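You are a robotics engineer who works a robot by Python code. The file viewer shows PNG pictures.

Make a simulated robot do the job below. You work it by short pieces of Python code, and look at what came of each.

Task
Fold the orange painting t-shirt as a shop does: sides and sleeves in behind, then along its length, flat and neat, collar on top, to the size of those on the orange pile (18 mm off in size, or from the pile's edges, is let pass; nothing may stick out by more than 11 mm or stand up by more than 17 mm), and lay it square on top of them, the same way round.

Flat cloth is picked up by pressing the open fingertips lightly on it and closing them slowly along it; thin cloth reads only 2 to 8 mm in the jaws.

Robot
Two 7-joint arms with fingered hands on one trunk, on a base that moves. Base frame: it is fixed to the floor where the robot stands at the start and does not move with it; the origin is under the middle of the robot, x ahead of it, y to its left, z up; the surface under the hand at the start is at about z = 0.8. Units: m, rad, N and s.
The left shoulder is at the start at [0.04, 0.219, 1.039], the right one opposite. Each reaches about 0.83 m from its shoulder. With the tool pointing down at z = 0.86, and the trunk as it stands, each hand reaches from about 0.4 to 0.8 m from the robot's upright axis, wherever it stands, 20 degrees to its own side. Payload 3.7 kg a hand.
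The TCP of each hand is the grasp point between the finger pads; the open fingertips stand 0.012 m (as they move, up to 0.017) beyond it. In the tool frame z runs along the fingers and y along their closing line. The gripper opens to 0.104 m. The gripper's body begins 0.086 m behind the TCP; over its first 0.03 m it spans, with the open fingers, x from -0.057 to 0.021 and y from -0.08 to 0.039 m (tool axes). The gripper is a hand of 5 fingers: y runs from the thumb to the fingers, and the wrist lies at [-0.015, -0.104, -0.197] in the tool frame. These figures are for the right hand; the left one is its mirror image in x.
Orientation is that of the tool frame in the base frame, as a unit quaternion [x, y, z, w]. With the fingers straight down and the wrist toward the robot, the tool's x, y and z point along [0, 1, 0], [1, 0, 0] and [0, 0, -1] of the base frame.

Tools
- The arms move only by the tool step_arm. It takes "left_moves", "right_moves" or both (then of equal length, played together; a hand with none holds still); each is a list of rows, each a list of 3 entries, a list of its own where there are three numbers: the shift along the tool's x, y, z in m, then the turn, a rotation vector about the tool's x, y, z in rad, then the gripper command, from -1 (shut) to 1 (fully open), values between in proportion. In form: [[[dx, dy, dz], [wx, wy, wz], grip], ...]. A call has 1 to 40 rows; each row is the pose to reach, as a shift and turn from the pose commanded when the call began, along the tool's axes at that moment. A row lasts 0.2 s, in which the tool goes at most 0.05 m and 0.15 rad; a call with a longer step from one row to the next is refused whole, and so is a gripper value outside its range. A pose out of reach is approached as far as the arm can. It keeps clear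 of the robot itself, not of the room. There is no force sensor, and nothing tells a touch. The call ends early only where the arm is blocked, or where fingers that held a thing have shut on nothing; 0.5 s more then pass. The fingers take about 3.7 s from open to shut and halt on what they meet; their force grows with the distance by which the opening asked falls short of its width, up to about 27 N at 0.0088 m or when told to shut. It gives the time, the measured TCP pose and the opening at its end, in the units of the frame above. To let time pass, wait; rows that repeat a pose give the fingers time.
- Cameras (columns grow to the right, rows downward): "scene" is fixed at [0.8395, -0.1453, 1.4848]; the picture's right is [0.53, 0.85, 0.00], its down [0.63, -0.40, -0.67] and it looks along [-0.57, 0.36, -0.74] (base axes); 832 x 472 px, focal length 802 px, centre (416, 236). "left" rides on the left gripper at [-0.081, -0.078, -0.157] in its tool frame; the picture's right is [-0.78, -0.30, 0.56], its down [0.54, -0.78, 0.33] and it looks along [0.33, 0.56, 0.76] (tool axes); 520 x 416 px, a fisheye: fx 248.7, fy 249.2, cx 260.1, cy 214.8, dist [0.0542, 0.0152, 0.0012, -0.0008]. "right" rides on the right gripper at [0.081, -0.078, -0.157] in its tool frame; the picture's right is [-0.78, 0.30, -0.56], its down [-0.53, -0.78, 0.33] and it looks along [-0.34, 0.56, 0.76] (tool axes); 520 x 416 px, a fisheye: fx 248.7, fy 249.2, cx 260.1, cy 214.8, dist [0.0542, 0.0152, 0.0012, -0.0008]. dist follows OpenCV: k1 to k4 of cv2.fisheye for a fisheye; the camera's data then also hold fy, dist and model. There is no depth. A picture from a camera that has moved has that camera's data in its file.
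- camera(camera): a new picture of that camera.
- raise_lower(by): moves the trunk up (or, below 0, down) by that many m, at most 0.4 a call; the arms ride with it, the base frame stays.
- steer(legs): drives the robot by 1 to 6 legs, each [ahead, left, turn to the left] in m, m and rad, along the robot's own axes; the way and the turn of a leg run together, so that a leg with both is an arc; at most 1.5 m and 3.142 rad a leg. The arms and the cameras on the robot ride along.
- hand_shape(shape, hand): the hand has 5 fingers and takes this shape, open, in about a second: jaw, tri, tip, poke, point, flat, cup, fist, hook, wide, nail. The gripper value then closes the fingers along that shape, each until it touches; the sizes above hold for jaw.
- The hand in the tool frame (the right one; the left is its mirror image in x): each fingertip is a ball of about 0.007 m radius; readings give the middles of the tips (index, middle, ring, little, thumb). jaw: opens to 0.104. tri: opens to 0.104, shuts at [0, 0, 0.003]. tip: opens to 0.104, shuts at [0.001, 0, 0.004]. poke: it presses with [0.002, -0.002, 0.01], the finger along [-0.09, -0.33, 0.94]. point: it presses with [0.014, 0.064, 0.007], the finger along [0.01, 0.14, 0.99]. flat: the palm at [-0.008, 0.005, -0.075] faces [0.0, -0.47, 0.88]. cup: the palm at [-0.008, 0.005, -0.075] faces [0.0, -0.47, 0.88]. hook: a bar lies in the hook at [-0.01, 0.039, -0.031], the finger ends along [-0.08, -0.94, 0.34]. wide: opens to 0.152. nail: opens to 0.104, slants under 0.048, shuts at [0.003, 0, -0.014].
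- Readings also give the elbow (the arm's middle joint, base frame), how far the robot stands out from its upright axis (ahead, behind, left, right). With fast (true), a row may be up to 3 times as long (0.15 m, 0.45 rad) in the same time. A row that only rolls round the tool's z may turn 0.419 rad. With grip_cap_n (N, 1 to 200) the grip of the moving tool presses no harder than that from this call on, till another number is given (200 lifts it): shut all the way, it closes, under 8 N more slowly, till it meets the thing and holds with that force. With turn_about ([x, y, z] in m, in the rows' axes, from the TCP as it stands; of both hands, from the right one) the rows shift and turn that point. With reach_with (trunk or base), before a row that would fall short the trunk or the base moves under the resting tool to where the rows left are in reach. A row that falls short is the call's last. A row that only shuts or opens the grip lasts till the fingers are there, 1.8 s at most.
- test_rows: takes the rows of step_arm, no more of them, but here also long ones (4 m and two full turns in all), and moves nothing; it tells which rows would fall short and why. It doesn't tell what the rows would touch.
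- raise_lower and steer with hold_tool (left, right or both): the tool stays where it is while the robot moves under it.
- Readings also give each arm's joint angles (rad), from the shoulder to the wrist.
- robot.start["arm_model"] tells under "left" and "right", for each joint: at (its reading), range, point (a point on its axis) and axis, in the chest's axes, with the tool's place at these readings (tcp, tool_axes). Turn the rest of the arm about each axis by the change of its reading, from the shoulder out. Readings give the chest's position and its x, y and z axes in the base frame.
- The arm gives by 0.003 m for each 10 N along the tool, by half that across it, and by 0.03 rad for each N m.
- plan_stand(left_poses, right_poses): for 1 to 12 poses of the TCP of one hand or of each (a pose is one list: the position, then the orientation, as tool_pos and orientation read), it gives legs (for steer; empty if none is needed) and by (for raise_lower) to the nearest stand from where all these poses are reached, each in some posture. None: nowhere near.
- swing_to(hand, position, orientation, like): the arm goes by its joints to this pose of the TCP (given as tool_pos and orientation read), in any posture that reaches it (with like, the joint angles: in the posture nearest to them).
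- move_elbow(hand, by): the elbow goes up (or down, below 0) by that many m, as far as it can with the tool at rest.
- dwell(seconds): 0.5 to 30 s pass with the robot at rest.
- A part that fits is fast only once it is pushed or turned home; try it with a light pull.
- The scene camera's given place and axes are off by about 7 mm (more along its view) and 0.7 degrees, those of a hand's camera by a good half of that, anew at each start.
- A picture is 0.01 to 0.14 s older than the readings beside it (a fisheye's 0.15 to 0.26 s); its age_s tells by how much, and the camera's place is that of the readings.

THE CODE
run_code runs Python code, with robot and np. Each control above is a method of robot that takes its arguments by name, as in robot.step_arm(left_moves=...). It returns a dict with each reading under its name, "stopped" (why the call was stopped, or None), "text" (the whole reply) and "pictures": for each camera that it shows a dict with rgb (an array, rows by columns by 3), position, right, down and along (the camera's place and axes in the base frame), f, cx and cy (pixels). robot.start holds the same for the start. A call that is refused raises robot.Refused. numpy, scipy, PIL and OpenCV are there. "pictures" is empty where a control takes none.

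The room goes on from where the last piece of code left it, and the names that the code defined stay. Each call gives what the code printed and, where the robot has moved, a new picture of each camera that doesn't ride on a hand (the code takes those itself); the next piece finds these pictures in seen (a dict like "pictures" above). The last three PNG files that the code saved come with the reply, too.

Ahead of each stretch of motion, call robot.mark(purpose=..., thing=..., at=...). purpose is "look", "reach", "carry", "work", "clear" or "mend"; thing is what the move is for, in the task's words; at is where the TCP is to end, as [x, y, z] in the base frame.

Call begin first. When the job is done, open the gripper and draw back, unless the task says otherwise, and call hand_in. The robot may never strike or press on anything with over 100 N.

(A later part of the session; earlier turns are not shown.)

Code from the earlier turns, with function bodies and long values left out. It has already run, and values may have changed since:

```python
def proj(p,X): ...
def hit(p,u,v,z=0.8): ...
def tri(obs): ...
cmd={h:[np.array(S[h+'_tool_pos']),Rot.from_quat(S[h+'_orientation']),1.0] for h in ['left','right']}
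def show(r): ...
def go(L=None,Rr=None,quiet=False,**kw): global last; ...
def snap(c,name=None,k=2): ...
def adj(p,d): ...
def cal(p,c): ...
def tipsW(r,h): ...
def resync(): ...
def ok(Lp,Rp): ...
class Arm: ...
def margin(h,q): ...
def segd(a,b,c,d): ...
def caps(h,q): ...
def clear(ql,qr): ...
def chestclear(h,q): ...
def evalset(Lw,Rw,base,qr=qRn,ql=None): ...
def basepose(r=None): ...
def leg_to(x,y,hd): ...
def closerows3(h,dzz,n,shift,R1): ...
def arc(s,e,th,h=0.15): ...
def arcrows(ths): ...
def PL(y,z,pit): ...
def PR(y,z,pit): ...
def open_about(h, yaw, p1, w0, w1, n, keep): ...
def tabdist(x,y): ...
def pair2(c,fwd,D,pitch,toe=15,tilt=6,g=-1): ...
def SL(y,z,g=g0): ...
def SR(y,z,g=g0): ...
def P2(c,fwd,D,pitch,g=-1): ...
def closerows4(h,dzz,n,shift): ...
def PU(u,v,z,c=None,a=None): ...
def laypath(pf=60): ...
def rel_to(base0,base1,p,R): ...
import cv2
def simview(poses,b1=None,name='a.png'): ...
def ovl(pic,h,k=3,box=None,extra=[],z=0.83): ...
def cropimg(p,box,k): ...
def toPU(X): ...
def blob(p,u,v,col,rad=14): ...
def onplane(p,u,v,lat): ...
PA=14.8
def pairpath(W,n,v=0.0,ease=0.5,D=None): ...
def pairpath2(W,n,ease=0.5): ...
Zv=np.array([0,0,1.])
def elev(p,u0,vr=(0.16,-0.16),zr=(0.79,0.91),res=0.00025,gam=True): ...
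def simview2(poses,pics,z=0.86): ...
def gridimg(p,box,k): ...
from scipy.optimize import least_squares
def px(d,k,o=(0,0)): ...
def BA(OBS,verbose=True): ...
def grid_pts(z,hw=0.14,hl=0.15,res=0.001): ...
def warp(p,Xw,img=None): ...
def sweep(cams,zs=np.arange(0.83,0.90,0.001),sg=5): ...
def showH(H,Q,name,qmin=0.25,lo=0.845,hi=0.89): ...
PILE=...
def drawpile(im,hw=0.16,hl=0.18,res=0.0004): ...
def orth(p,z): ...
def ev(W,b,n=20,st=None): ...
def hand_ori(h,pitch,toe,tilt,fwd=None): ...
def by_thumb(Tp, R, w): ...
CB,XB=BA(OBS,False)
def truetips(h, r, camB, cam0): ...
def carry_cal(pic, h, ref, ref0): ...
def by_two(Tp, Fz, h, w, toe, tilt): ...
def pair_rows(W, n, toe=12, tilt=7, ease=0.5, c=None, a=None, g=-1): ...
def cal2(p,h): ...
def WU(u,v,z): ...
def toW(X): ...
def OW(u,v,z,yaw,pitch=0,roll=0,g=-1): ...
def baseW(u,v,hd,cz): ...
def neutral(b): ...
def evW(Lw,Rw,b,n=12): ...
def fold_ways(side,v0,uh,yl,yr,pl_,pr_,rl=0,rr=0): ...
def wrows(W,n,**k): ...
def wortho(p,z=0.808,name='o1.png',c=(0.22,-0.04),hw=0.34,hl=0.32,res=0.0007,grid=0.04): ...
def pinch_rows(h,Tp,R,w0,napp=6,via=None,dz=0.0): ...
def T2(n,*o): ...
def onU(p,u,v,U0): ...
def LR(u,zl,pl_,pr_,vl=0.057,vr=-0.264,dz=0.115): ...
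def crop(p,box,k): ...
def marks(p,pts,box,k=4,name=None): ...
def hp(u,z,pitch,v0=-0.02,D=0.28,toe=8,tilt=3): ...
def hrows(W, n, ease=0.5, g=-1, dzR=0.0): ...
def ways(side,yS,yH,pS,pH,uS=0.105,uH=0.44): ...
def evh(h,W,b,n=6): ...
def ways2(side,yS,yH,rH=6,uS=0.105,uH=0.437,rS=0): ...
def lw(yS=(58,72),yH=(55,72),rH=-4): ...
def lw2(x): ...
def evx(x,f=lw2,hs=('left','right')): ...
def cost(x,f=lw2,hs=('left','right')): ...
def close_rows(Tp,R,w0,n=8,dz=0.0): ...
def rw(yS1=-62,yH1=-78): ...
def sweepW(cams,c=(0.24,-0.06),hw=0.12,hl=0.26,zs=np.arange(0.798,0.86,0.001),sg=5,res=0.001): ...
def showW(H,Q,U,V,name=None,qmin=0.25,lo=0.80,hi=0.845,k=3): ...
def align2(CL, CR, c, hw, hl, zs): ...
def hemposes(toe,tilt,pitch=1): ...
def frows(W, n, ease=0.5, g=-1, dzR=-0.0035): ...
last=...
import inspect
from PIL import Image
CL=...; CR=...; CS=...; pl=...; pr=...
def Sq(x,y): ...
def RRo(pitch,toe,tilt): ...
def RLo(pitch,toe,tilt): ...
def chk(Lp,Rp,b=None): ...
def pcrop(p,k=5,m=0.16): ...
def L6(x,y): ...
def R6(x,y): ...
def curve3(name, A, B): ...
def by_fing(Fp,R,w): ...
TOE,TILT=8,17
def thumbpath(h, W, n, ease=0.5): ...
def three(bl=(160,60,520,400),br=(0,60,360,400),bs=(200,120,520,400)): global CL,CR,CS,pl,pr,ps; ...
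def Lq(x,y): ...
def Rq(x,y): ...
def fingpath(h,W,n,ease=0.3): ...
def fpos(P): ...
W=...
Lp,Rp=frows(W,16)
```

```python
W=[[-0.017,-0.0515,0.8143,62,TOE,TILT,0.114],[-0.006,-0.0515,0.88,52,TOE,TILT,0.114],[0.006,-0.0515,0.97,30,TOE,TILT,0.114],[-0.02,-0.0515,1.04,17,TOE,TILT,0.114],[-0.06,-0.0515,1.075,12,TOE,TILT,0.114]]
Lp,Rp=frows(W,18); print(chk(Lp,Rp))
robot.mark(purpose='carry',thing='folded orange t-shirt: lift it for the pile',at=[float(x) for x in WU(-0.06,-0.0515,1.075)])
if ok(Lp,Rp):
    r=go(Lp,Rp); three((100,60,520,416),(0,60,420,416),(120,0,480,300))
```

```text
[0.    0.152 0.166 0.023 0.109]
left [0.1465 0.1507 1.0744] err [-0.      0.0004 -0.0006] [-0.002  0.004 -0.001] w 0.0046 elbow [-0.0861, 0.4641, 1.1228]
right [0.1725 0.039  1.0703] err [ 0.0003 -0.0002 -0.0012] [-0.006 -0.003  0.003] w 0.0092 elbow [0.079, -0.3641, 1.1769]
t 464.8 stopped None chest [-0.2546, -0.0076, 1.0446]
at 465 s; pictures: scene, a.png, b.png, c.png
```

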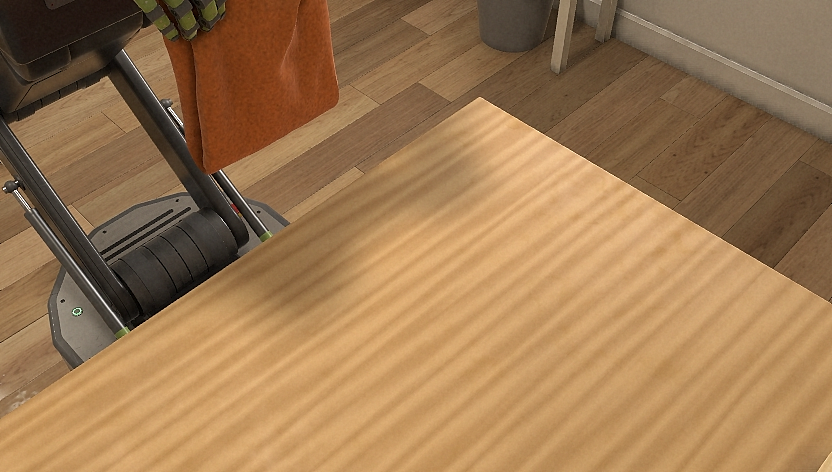

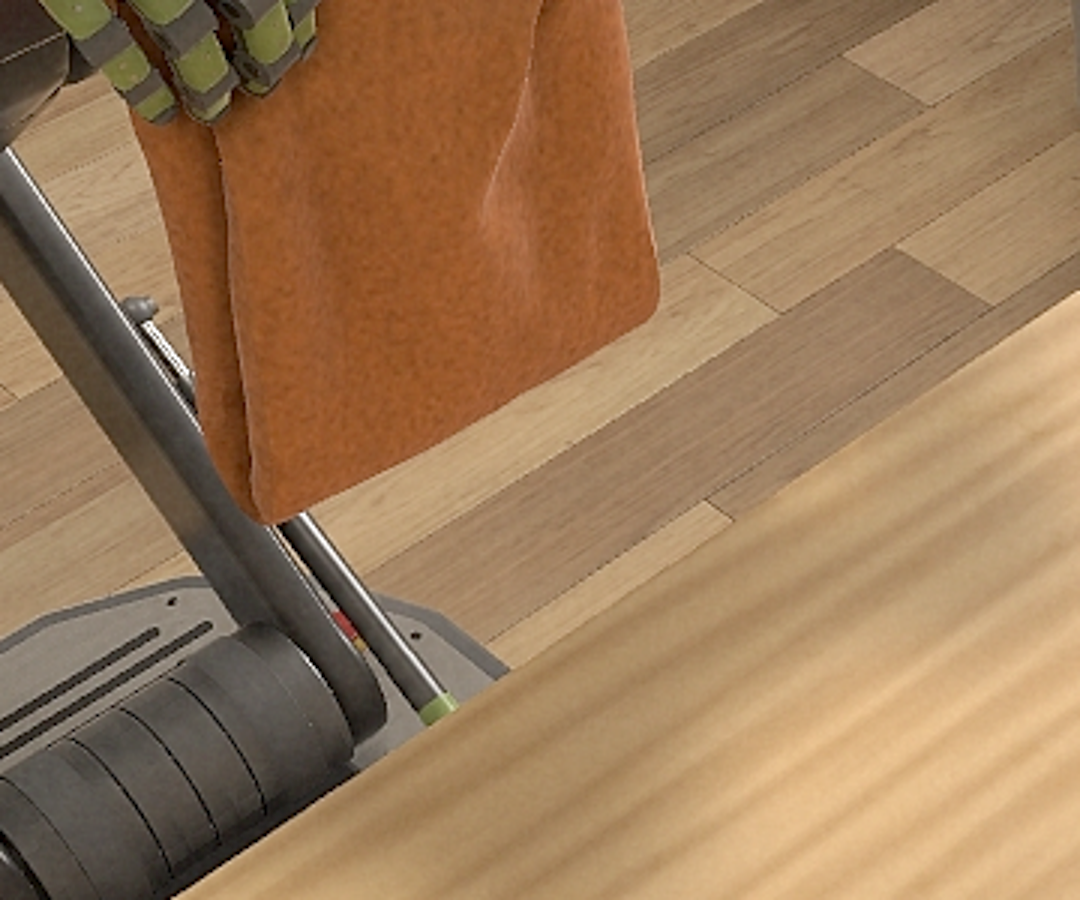

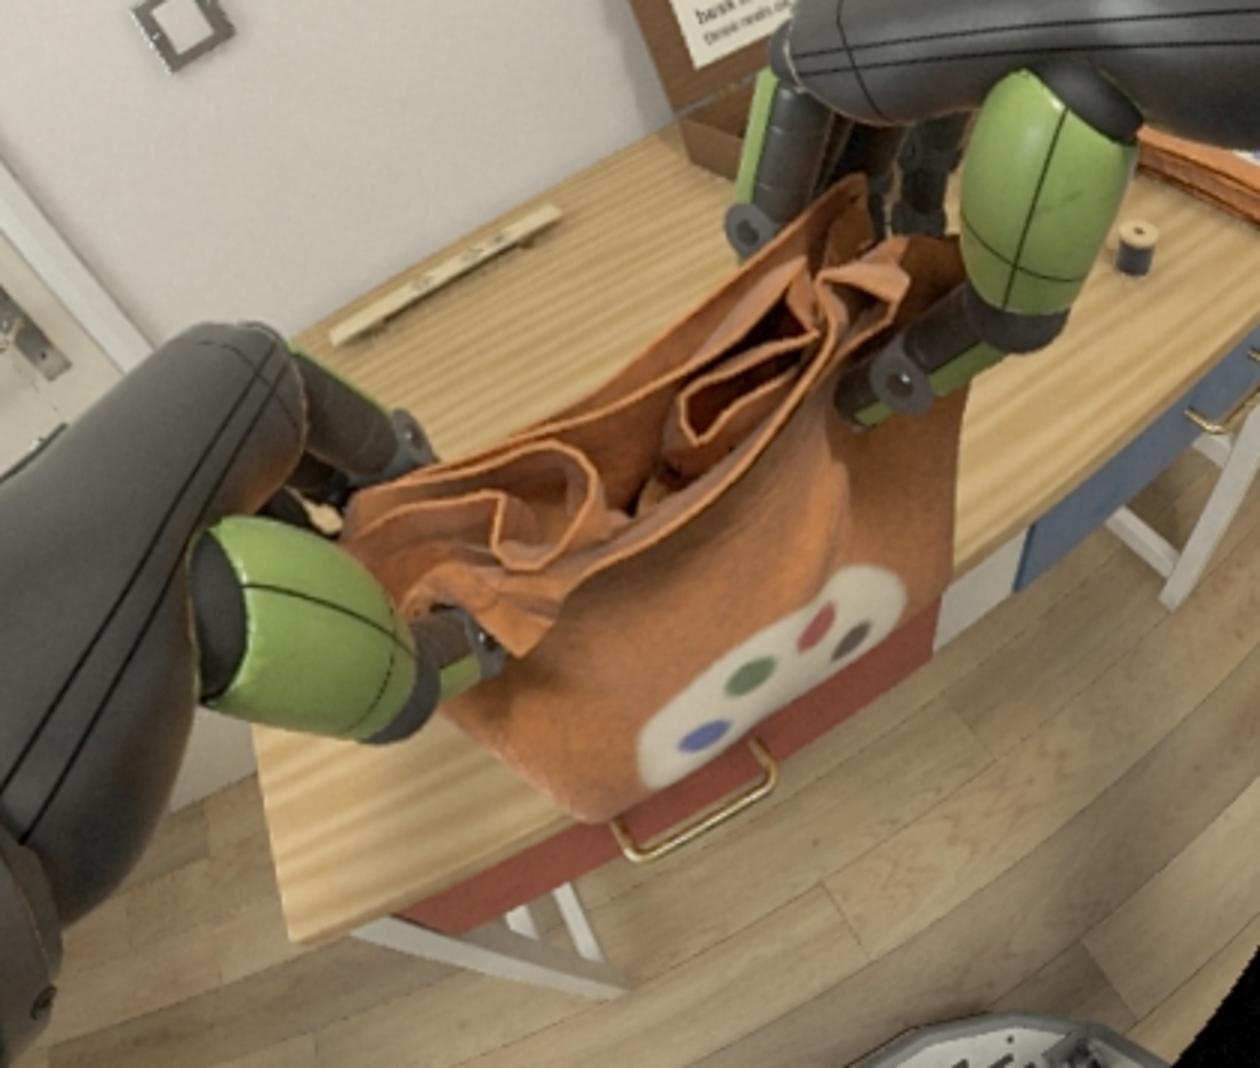

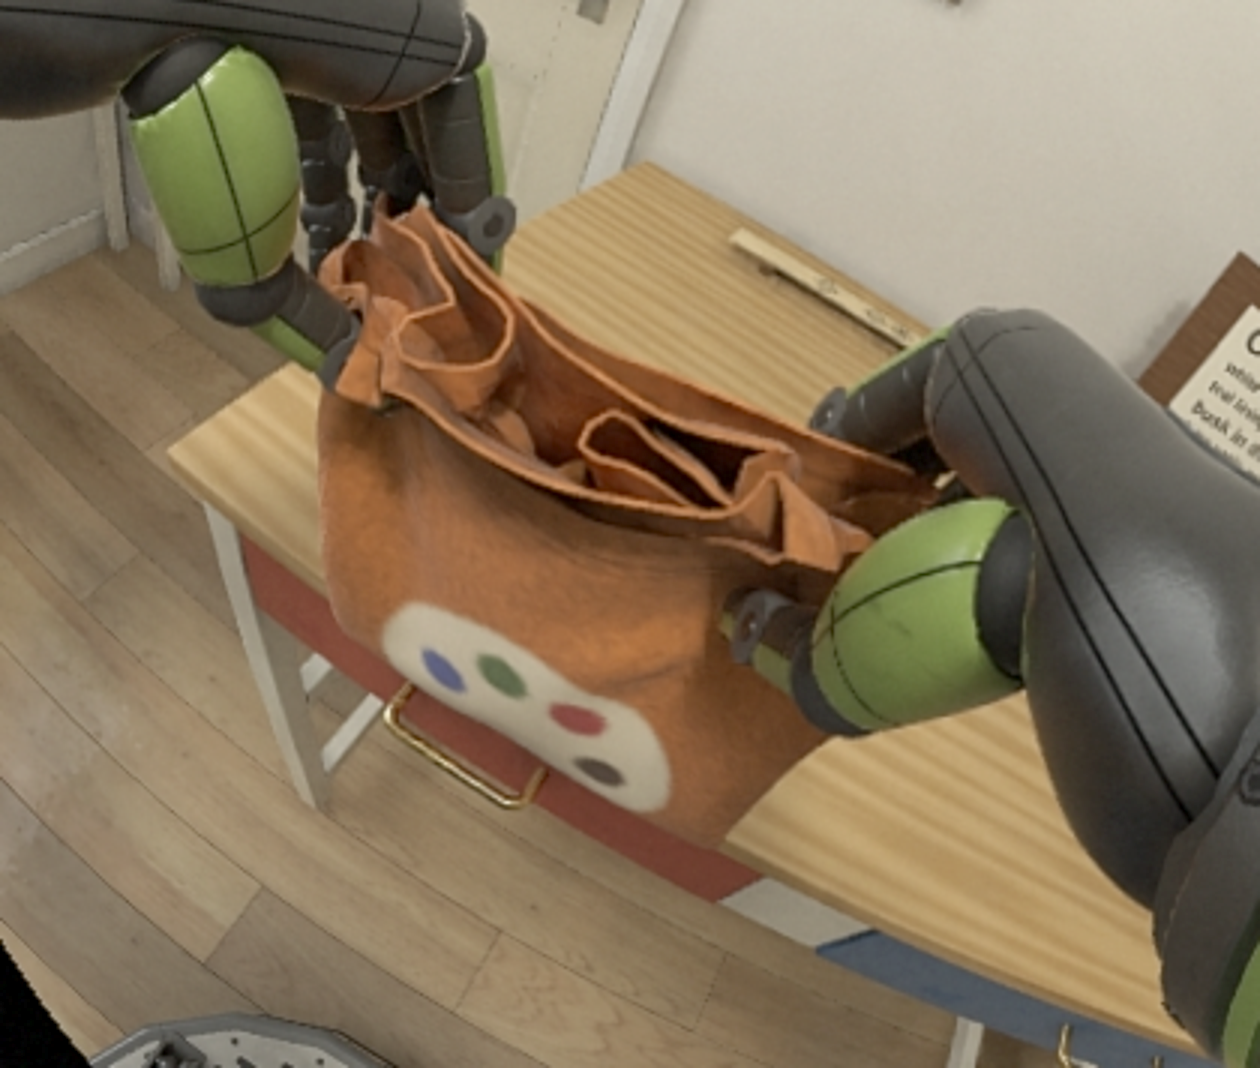

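```python
print(r['left_fingertips'],r['right_fingertips'])
def Lq(x,y): return (CL,100+x/3-0.5,60+y/3-0.5)
def Rq(x,y): return (CR,0+x/3-0.5,60+y/3-0.5)
def Sq(x,y): return (CS,120+x/3-0.5,0+y/3-0.5)
T2('bottom L',Lq(590,820),Rq(345,630),Sq(657,312))
T2('bottom R',Lq(948,592),Rq(715,845),Sq(265,523))
T2('bottom L',Lq(590,820),Sq(657,312))
T2('bottom R',Rq(715,845),Sq(265,523))
T2('blue',Lq(704,736),Rq(444,670)); T2('green',Lq(750,678),Rq(502,675)); T2('red',Lq(817,626),Rq(578,720)); T2('black',Lq(850,642),Rq(598,771))
T2('tipL',Lq(520,655),Rq(337,392)); T2('tipR',Lq(905,245),Rq(835,568))
print([np.round(toW(tipsW(r,h)[4]),3) for h in ('left','right')])
```

```text
[[-0.0056, 0.0122, 0.0057], [0.0114, 0.0115, 0.0057], [0.0276, 0.0056, 0.0002], [0.0426, 0.0066, -0.012], [0.0004, -0.0073, 0.0022]] [[0.0071, 0.013, 0.0033], [-0.0113, 0.0121, 0.0045], [-0.0279, 0.0074, 0.0014], [-0.0421, 0.009, -0.0125], [0.0012, -0.0067, 0.0008]]
bottom L [-0.051  0.038  0.881] [0.006 0.007 0.005]
bottom R [-0.053 -0.156  0.896] [0.006 0.006 0.011]
bottom L [-0.047  0.037  0.885] [0.003 0.003]
bottom R [-0.053 -0.153  0.894] [0.009 0.009]
blue [-0.069 -0.028  0.946] [0.003 0.003]
green [-0.07  -0.051  0.972] [0.003 0.003]
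red [-0.068 -0.082  0.971] [0.003 0.003]
black [-0.066 -0.098  0.936] [0.004 0.004]
tipL [-0.087  0.003  1.083] [0.002 0.002]
tipR [-0.079 -0.113  1.117] [0.005 0.005]
[array([-0.066,  0.007,  1.07 ]), array([-0.066, -0.108,  1.068])]
at 465 s; pictures: none, as the robot has not moved
```

```python
p=PU(-0.144-0.358,-0.003,0); leg=leg_to(p[0],p[1],14.8); print(p,leg)
robot.mark(purpose='carry',thing='folded orange t-shirt: to the orange pile',at=[float(x) for x in PU(-0.075,0.003,1.075)])
r=robot.steer(legs=[leg]); last=r; resync(); show(r); print(r['robot x, y, heading'],r['stopped'])
three((0,0,520,416),(0,0,520,416),(0,0,300,300))
print([np.round(toPU(r[h+'_tool_pos']),4) for h in ('left','right')])
Image.fromarray(crop(pl,(0,0,520,416),2)).save('b.png');Image.fromarray(crop(pr,(0,0,520,416),2)).save('c.png')
```

```text
[ 0.02411538 -0.69264518  0.        ] [0.10448565965454902, -0.7297048184738191, 0.02730872929516076]
left [-0.0014 -0.0002  0.0003]
right [-0.0015  0.     -0.    ]
left [ 0.4199 -0.5223  1.0741] err [ 0.0014  0.0002 -0.0003] [0. 0. 0.] w 0.0046 elbow [0.18, -0.2139, 1.1231]
right [ 0.4481 -0.6325  1.0701] err [ 0.0015 -0.      0.    ] [0. 0. 0.] w 0.0092 elbow [0.364, -1.0371, 1.1781]
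t 469.9 stopped None chest [0.022, -0.6899, 1.0445]
[0.0207, -0.6877, 0.254] None
[array([-0.0758,  0.0606,  1.0741]), array([-0.0767, -0.0532,  1.0701])]
at 470 s; pictures: scene, a.png, b.png, c.png
```

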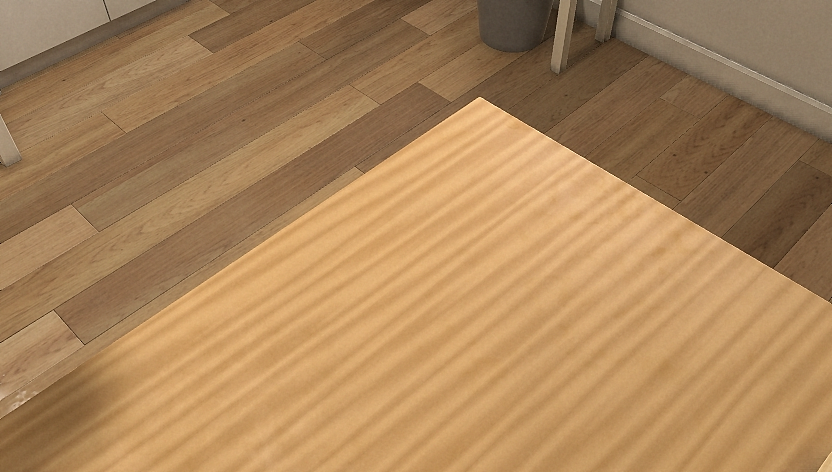

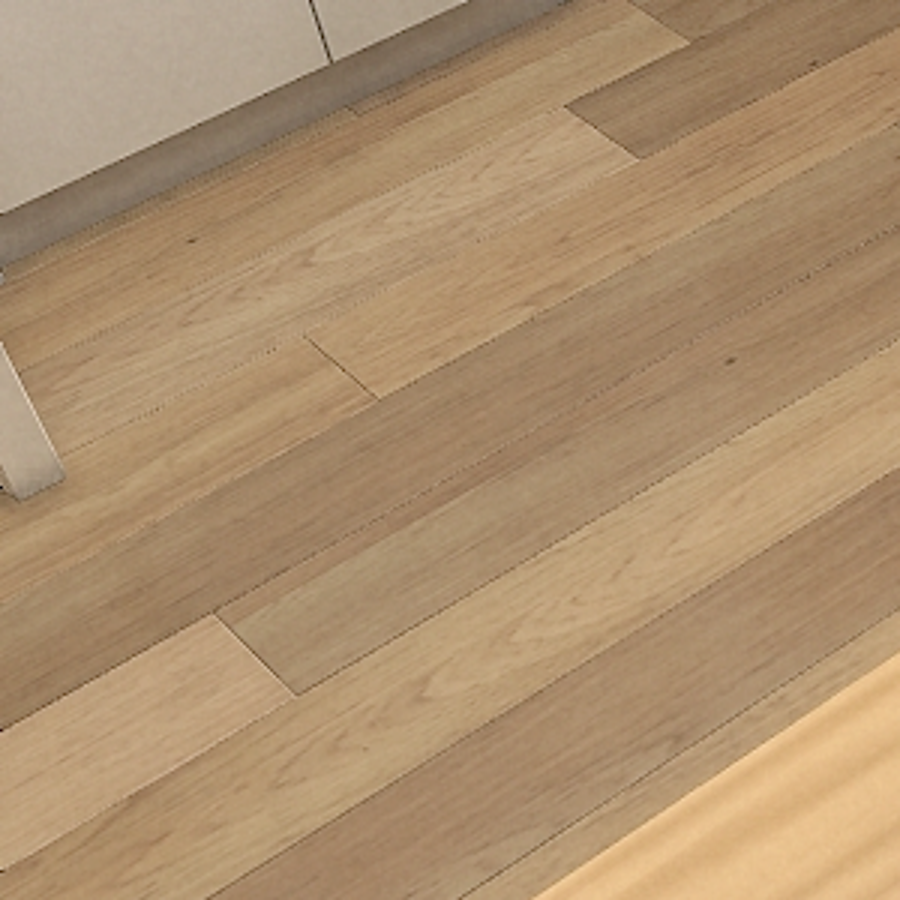

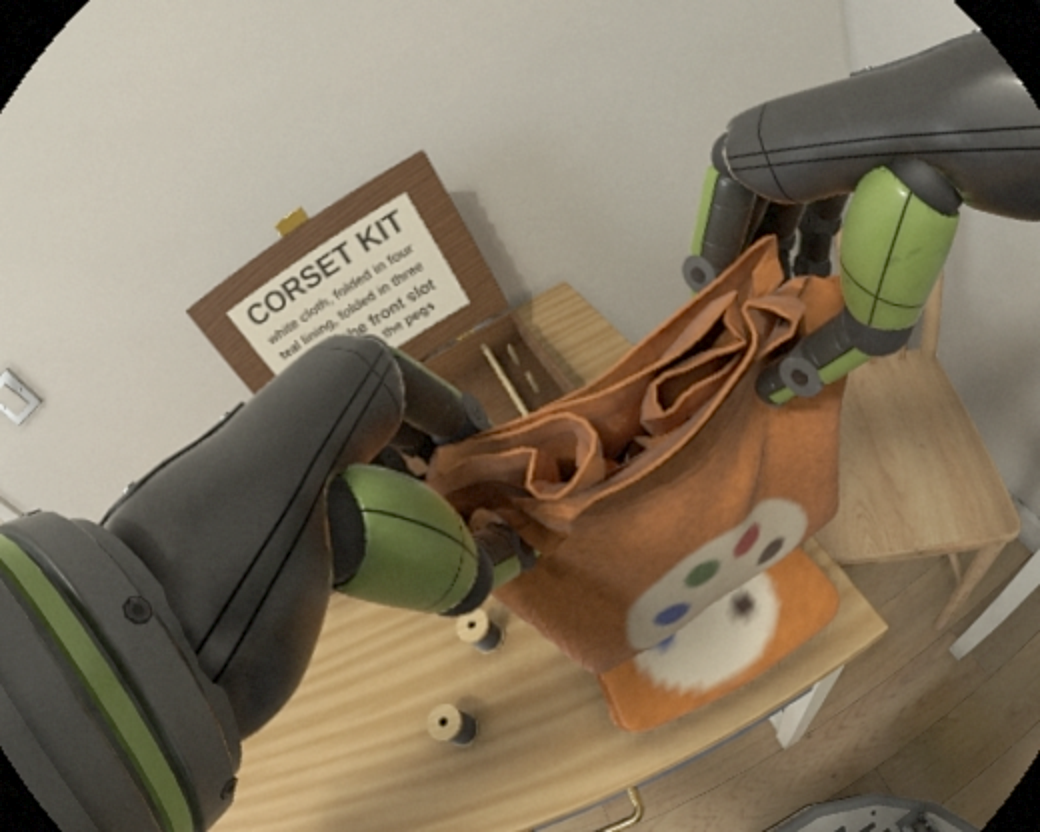

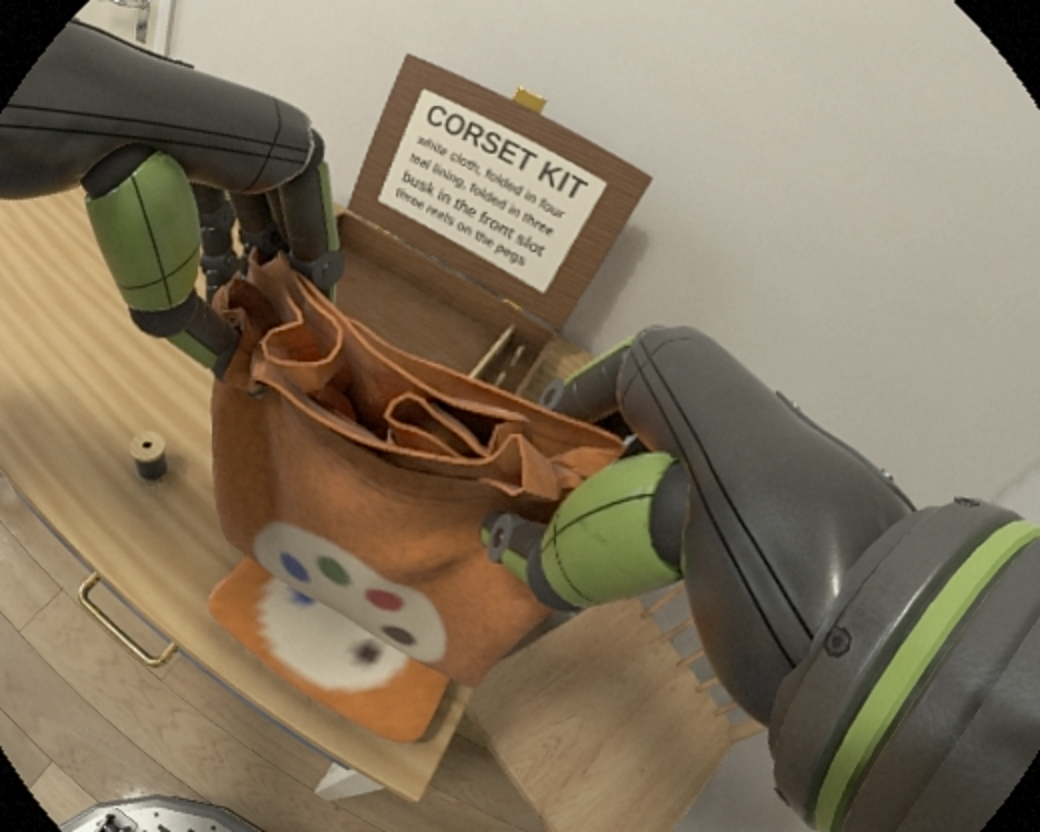

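```python
print(np.round([toPU(x) for x in PILE],3) if np.array(PILE).shape[1]==3 else PILE)
A1L,A1R=CL,CR
def tiles(cam,names,k=8,hw=14):
    T=[]
    for n in names:
        q=np.array(proj(cam,XB[n])).ravel()[:2]; x0,y0=int(round(q[0]))-hw,int(round(q[1]))-hw
        a=marks(cam,[XB[n]],(x0,y0,x0+2*hw,y0+2*hw),k); cv2.putText(a,f'{n} {q[0]:.1f},{q[1]:.1f}',(2,14),0,0.5,(255,255,0),1); T.append(a)
    while len(T)%4: T.append(T[0]*0)
    return np.vstack([np.hstack(T[i:i+4]) for i in range(0,len(T),4)])
Image.fromarray(tiles(CL,['lidTL','lidTR','labTL','labTR','labBR','rA','rB','tc','foot','pk','pb'])).save('b.png')
Image.fromarray(tiles(CR,['lidTL','lidTR','labTL','labTR','labBR','labBL','rA','tc','foot','pk','pb'])).save('c.png')
```

```text
[[ 0.1    0.096]
 [ 0.11   0.072]
 [ 0.123  0.054]
 [ 0.111  0.003]
 [ 0.123 -0.05 ]
 [ 0.112 -0.062]
 [ 0.103 -0.099]
 [ 0.    -0.102]
 [-0.108 -0.098]
 [-0.116 -0.085]
 [-0.118  0.   ]
 [-0.113  0.08 ]
 [-0.106  0.089]
 [ 0.     0.09 ]]
at 470 s; pictures: b.png, c.png
```

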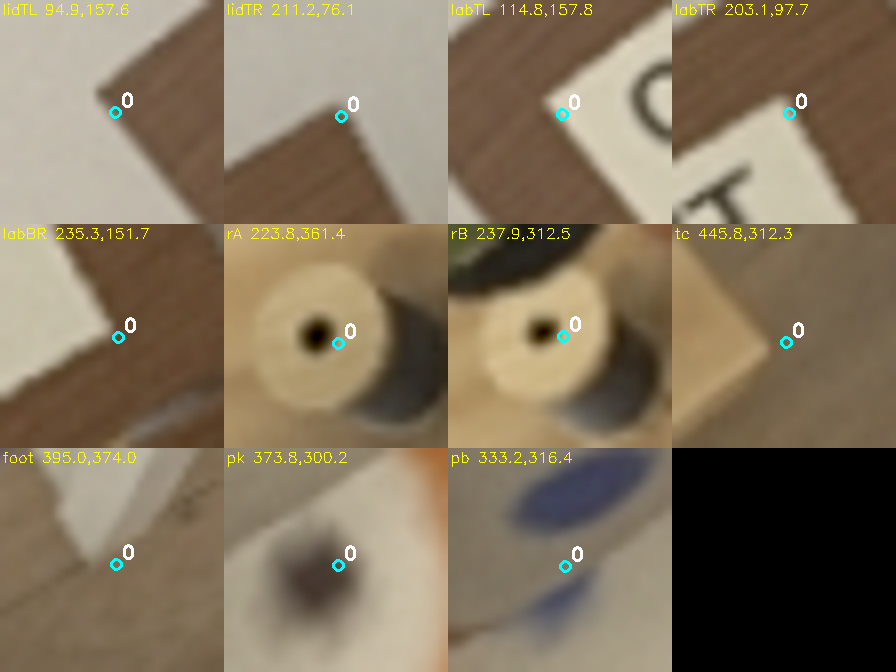

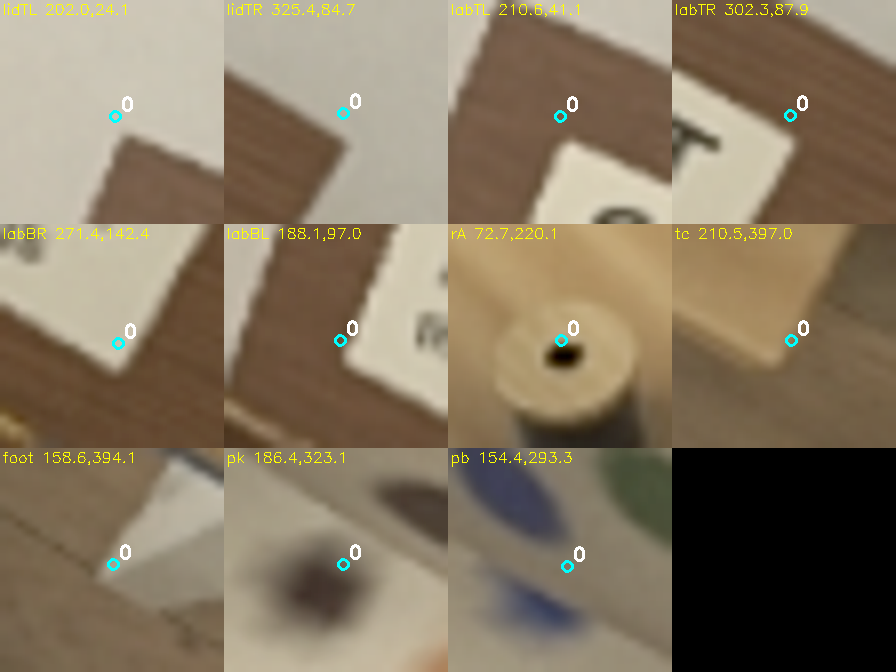

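```python
def fromtiles(cam,names,pts,k=8,hw=14):
    o={}
    for i,(n,pt) in enumerate(zip(names,pts)):
        if pt is None: continue
        q=np.array(proj(cam,XB[n])).ravel()[:2]; x0,y0=int(round(q[0]))-hw,int(round(q[1]))-hw
        o[n]=(x0+(pt[0]-(i%4)*2*hw*k+.5)/k-.5,y0+(pt[1]-(i//4)*2*hw*k+.5)/k-.5)
    return o
def resect(cam,o,sg=(.006,.02)):
    X=np.array([XB[n] for n in o]); Q=np.array(list(o.values())); s_=np.array([sg[0]]*3+[sg[1]]*3)
    s=least_squares(lambda d:np.r_[((proj(adj(cam,d),X)-Q)/0.5).ravel(),d/s_],np.zeros(6),loss='soft_l1',x_scale=0.01)
    C=adj(cam,s.x); e=np.linalg.norm(proj(C,X)-Q,axis=1); print('resect',s.x.round(4),'dpos(pile)',(toPU(C['position'])-toPU(cam['position'])).round(4),dict(zip(o,e.round(1))))
    return C
oL=fromtiles(A1L,['lidTL','lidTR','labTL','labTR','labBR','rA','rB','tc','foot','pk','pb'],[(95,94),(342,101),(544,100),(783,95),(113,330),(317,336),(543,331),(770,348),(90,566),(317,578),None])
oR=fromtiles(A1R,['lidTL','lidTR','labTL','labTR','labBR','labBL','rA','tc','foot','pk','pb'],[(124,133),(349,146),(567,140),(796,142),(120,373),(343,361),(563,356),(779,369),(97,580),(320,588),None])
BL=resect(A1L,oL); BR=resect(A1R,oR)
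def TP(n,*o):
    X,e=tri(o); print(n,toPU(X).round(4),np.round(e,4)); return toPU(X)
def L2(x,y): return (BL,(x+.5)/2-.5,(y+.5)/2-.5)
def R2(x,y): return (BR,(x+.5)/2-.5,(y+.5)/2-.5)
TP('blue',L2(670,614),R2(294,567));TP('green',L2(701,574),R2(333,570));TP('red',L2(746,540),R2(384,600));TP('black',L2(769,550),R2(399,634))
TP('botL',L2(597,675),R2(226,540));TP('botR',L2(836,515),R2(476,686))
TP('thumbR',L2(772,385),R2(494,535)); print(toPU(tipsW(r,'right')[4]).round(4))
def overlay(cam,box,k,extra=()):
    a=crop(cam,box,k).copy(); Pz=np.array([PU(u,v,0.838) for u,v in PILE]); q=((proj(cam,Pz)+0.5-np.array(box[:2]))*k).astype(np.int32)
    cv2.polylines(a,[q],True,(255,255,255),1)
    for X in extra:
        q=((np.ravel(proj(cam,X))[:2]+0.5-np.array(box[:2]))*k).astype(int); cv2.circle(a,tuple(q),4,(0,255,255),1)
    return a
Image.fromarray(overlay(BL,(230,200,460,390),4)).save('b.png'); Image.fromarray(overlay(BR,(80,210,310,400),4)).save('c.png')
```

```text
resect [-0.0009 -0.0007  0.0016 -0.0041  0.0083 -0.009 ] dpos(pile) [ 0.0019  0.0004 -0.0003] {'lidTL': np.float64(0.6), 'lidTR': np.float64(0.6), 'labTL': np.float64(0.7), 'labTR': np.float64(0.6), 'labBR': np.float64(0.7), 'rA': np.float64(0.5), 'rB': np.float64(0.1), 'tc': np.float64(0.5), 'foot': np.float64(0.1), 'pk': np.float64(1.1)}
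resect [ 0.0004 -0.0029 -0.0002  0.0089  0.0009 -0.0079] dpos(pile) [0.0017 0.0011 0.0022] {'lidTL': np.float64(0.7), 'lidTR': np.float64(0.4), 'labTL': np.float64(0.3), 'labTR': np.float64(0.3), 'labBR': np.float64(0.5), 'labBL': np.float64(0.3), 'rA': np.float64(0.7), 'tc': np.float64(0.5), 'foot': np.float64(0.1), 'pk': np.float64(1.6)}
blue [-0.0904  0.0265  0.9576] [0.0002 0.0002]
green [-0.0908  0.0041  0.983 ] [0.0001 0.0001]
red [-0.0883 -0.0255  0.9809] [0.0003 0.0003]
black [-0.0867 -0.0417  0.9478] [0.0001 0.0001]
botL [-0.0844  0.0823  0.9145] [0.0003 0.0003]
botR [-0.0826 -0.0994  0.9219] [0.0011 0.0011]
thumbR [-0.0821 -0.0504  1.0696] [0.0017 0.0017]
[-0.0832 -0.0526  1.068 ]
at 470 s; pictures: b.png, c.png
```

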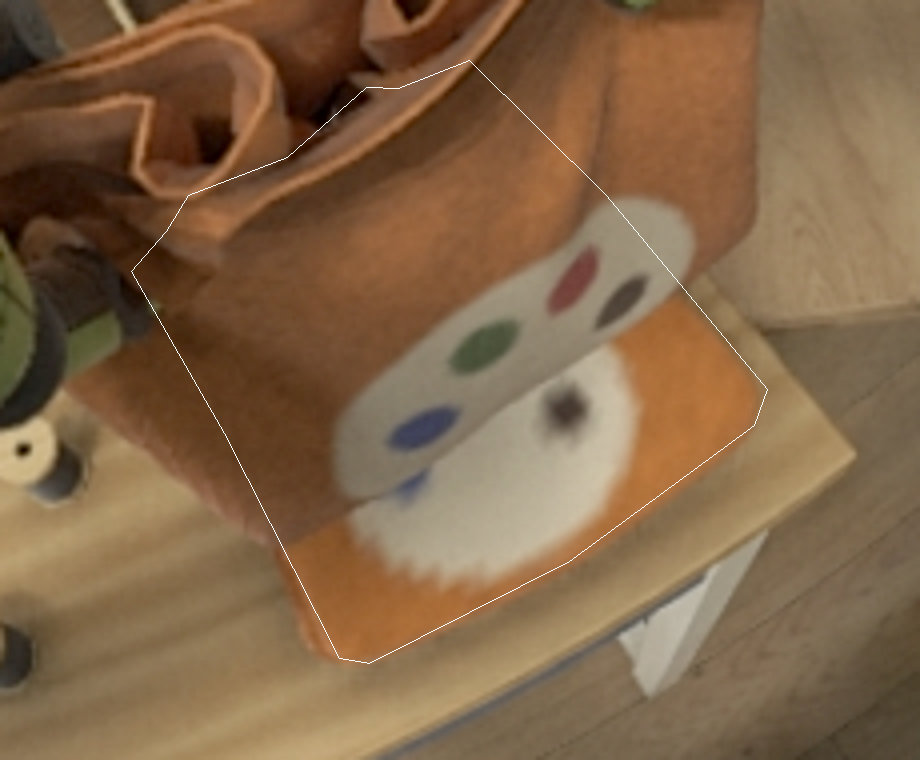

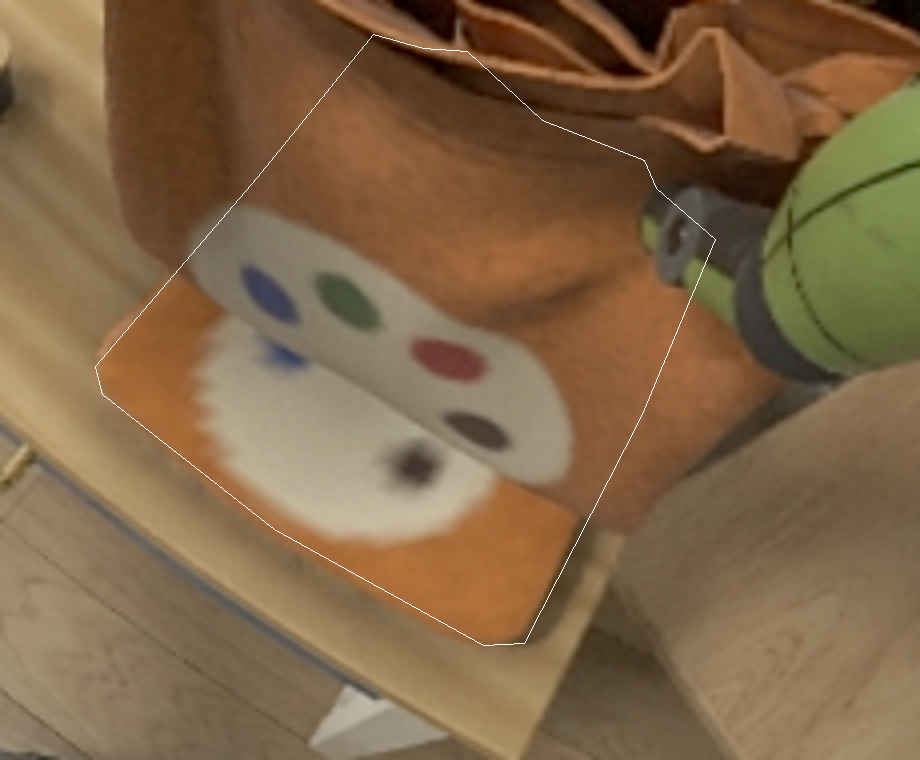

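```python
VC=0.008
def prow(W,n,ease=0.5,g=-1,dzR=-0.0035,du=0.0):
    Lp,Rp=pair_rows(W,n,TOE,TILT,ease,g=g)
    return Lp,[(p[0]+Zv*dzR,p[1],p[2]) for p in Rp]
D0=0.114
W=[[-0.0763,0.0037,1.0742,12,D0],[-0.112,0.0065,1.056,12,D0],[-0.133,VC,1.03,9,D0],[-0.122,VC,1.012,3,D0],[-0.068,VC,0.997,-10,D0],[-0.014,VC,0.958,-22,D0]]
Lp,Rp=prow(W,18,0.3); print(chk(Lp,Rp))
print([np.round((cmd[h][1].inv()*P[0][1]).as_rotvec(),3) for h,P in (('left',Lp),('right',Rp))])
robot.mark(purpose='carry',thing='folded orange t-shirt: lay it on the pile',at=[float(x) for x in PU(-0.014,VC,0.958)])
def two(k=2):
    global pl,pr,CL,CR
    pl=snap('left'); pr=snap('right'); CL=cal(pl,'left'); CR=cal(pr,'right')
    Image.fromarray(crop(pl,(0,0,520,416),k)).save('b.png');Image.fromarray(crop(pr,(0,0,520,416),k)).save('c.png')
if ok(Lp,Rp):
    r=go(Lp,Rp); two()
```

```text
[0.    0.118 0.13  0.023 0.087]
[array([ 0.   , -0.002, -0.007]), array([ 0.008,  0.005, -0.009])]
left [ 0.4788 -0.5014  0.9577] err [ 0.0002  0.0008 -0.0003] [-0.003  0.002  0.003] w 0.0033 elbow [0.224, -0.2389, 1.0691]
right [ 0.5087 -0.6123  0.9544] err [ 0.001   0.0002 -0.0001] [-0.002 -0.001 -0.003] w 0.0073 elbow [0.4112, -0.979, 1.1209]
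t 474.5 stopped None chest [0.0229, -0.6892, 1.0445]
at 475 s; pictures: scene, b.png, c.png
```

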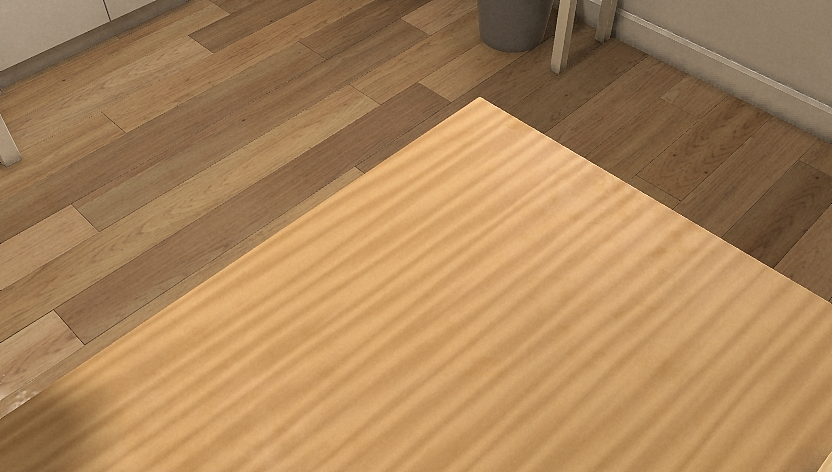

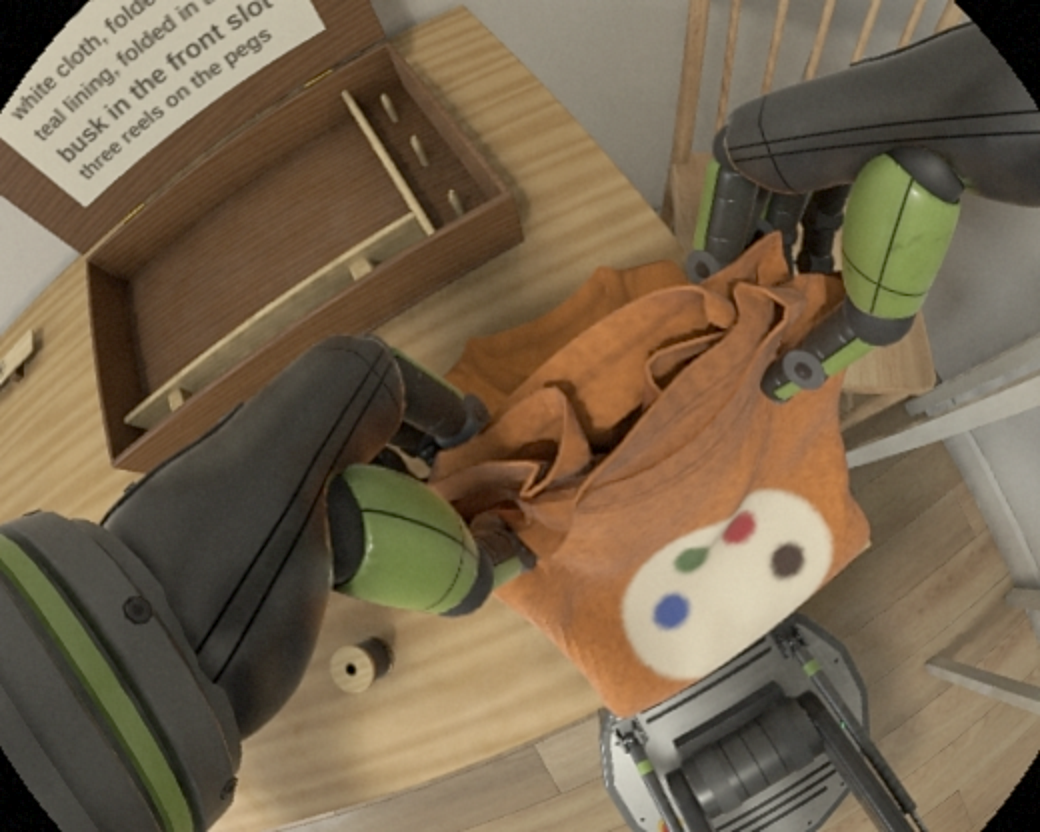

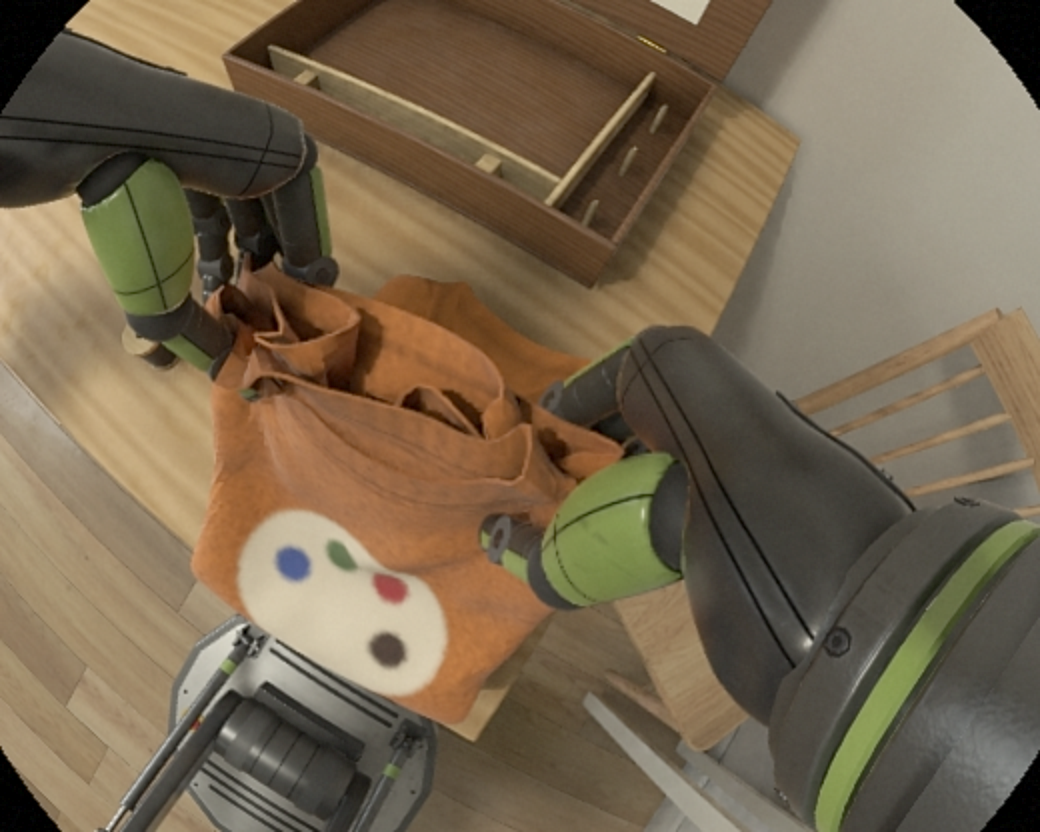

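```python
NL=['boxBR','boxTR','boxTL','div','labBL','labBR','rA','peg1']; NR=['boxBR','boxTR','boxTL','div','labBR','tc','peg1','peg3']
Image.fromarray(tiles(CL,NL)).save('b.png'); Image.fromarray(tiles(CR,NR)).save('c.png')
```

```text
at 475 s; pictures: b.png, c.png
```

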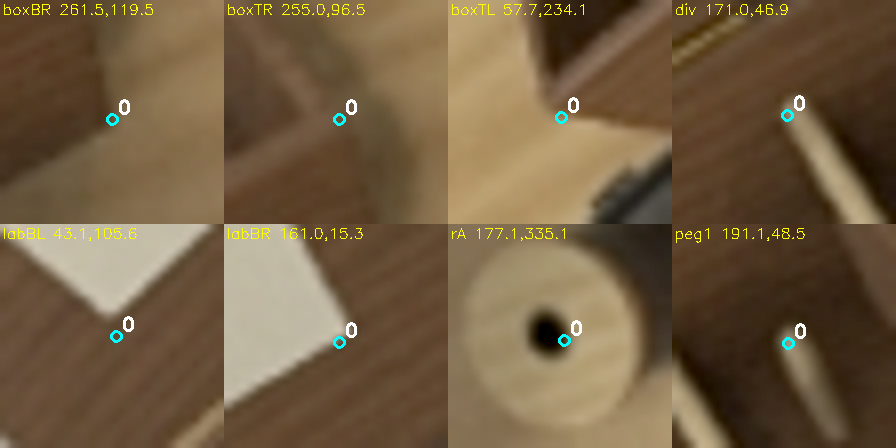

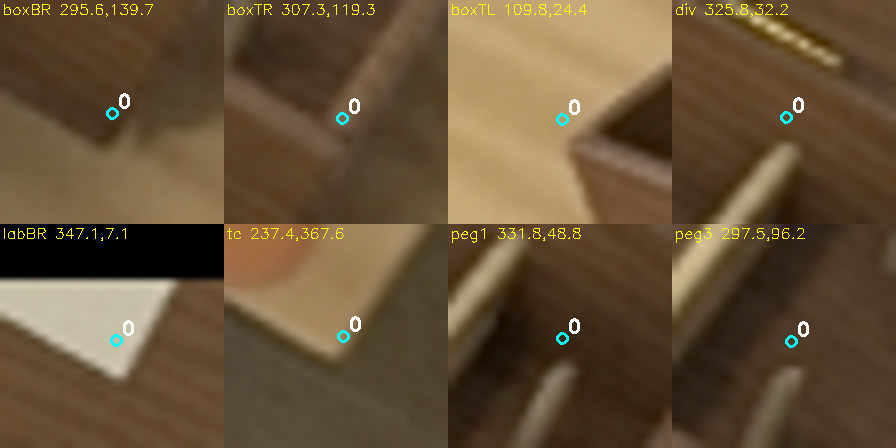

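```python
oL=fromtiles(CL,NL,[(108,124),(338,116),(543,104),(790,106),(110,319),(350,332),(547,334),(790,338)])
oR=fromtiles(CR,NR,[(112,147),(343,153),(566,147),(789,147),(123,381),(336,362),(564,367),(791,372)])
BL=resect(CL,oL,(.003,.02)); BR=resect(CR,oR,(.003,.02))
TP('blue',L2(671,610),R2(292,563));TP('green',L2(692,559),R2(341,556));TP('red',L2(738,527),R2(390,587));TP('black',L2(787,560),R2(387,649))
TP('botL',L2(617,716),R2(193,570));TP('botR',L2(869,540),R2(458,724))
TP('pile ctL',L2(470,339),R2(465,283))
Image.fromarray(overlay(BL,(210,110,460,380),4)).save('b.png'); Image.fromarray(overlay(BR,(70,120,330,390),4)).save('c.png')
```

```text
resect [-0.001   0.0005 -0.      0.0013  0.0079 -0.0088] dpos(pile) [0.     0.0012 0.0001] {'boxBR': np.float64(0.5), 'boxTR': np.float64(0.4), 'boxTL': np.float64(0.3), 'div': np.float64(0.1), 'labBL': np.float64(0.2), 'labBR': np.float64(0.6), 'rA': np.float64(0.2), 'peg1': np.float64(0.1)}
resect [ 0.0006 -0.0028 -0.001   0.0083 -0.0008 -0.0036] dpos(pile) [0.0024 0.001  0.0016] {'boxBR': np.float64(0.1), 'boxTR': np.float64(0.1), 'boxTL': np.float64(0.5), 'div': np.float64(0.1), 'labBR': np.float64(1.2), 'tc': np.float64(0.2), 'peg1': np.float64(0.3), 'peg3': np.float64(0.4)}
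blue [-0.0852  0.0299  0.8824] [0.0005 0.0005]
green [-0.0666  0.0084  0.8906] [0.0008 0.0008]
red [-0.0662 -0.0208  0.8892] [0.0004 0.0004]
black [-0.0957 -0.0358  0.885 ] [0.0007 0.0007]
botL [-0.1286  0.0846  0.8593] [0.0003 0.0003]
botR [-0.1187 -0.0913  0.8669] [0.0017 0.0017]
pile ctL [0.1238 0.0499 0.8347] [0.0001 0.0001]
at 475 s; pictures: b.png, c.png
```

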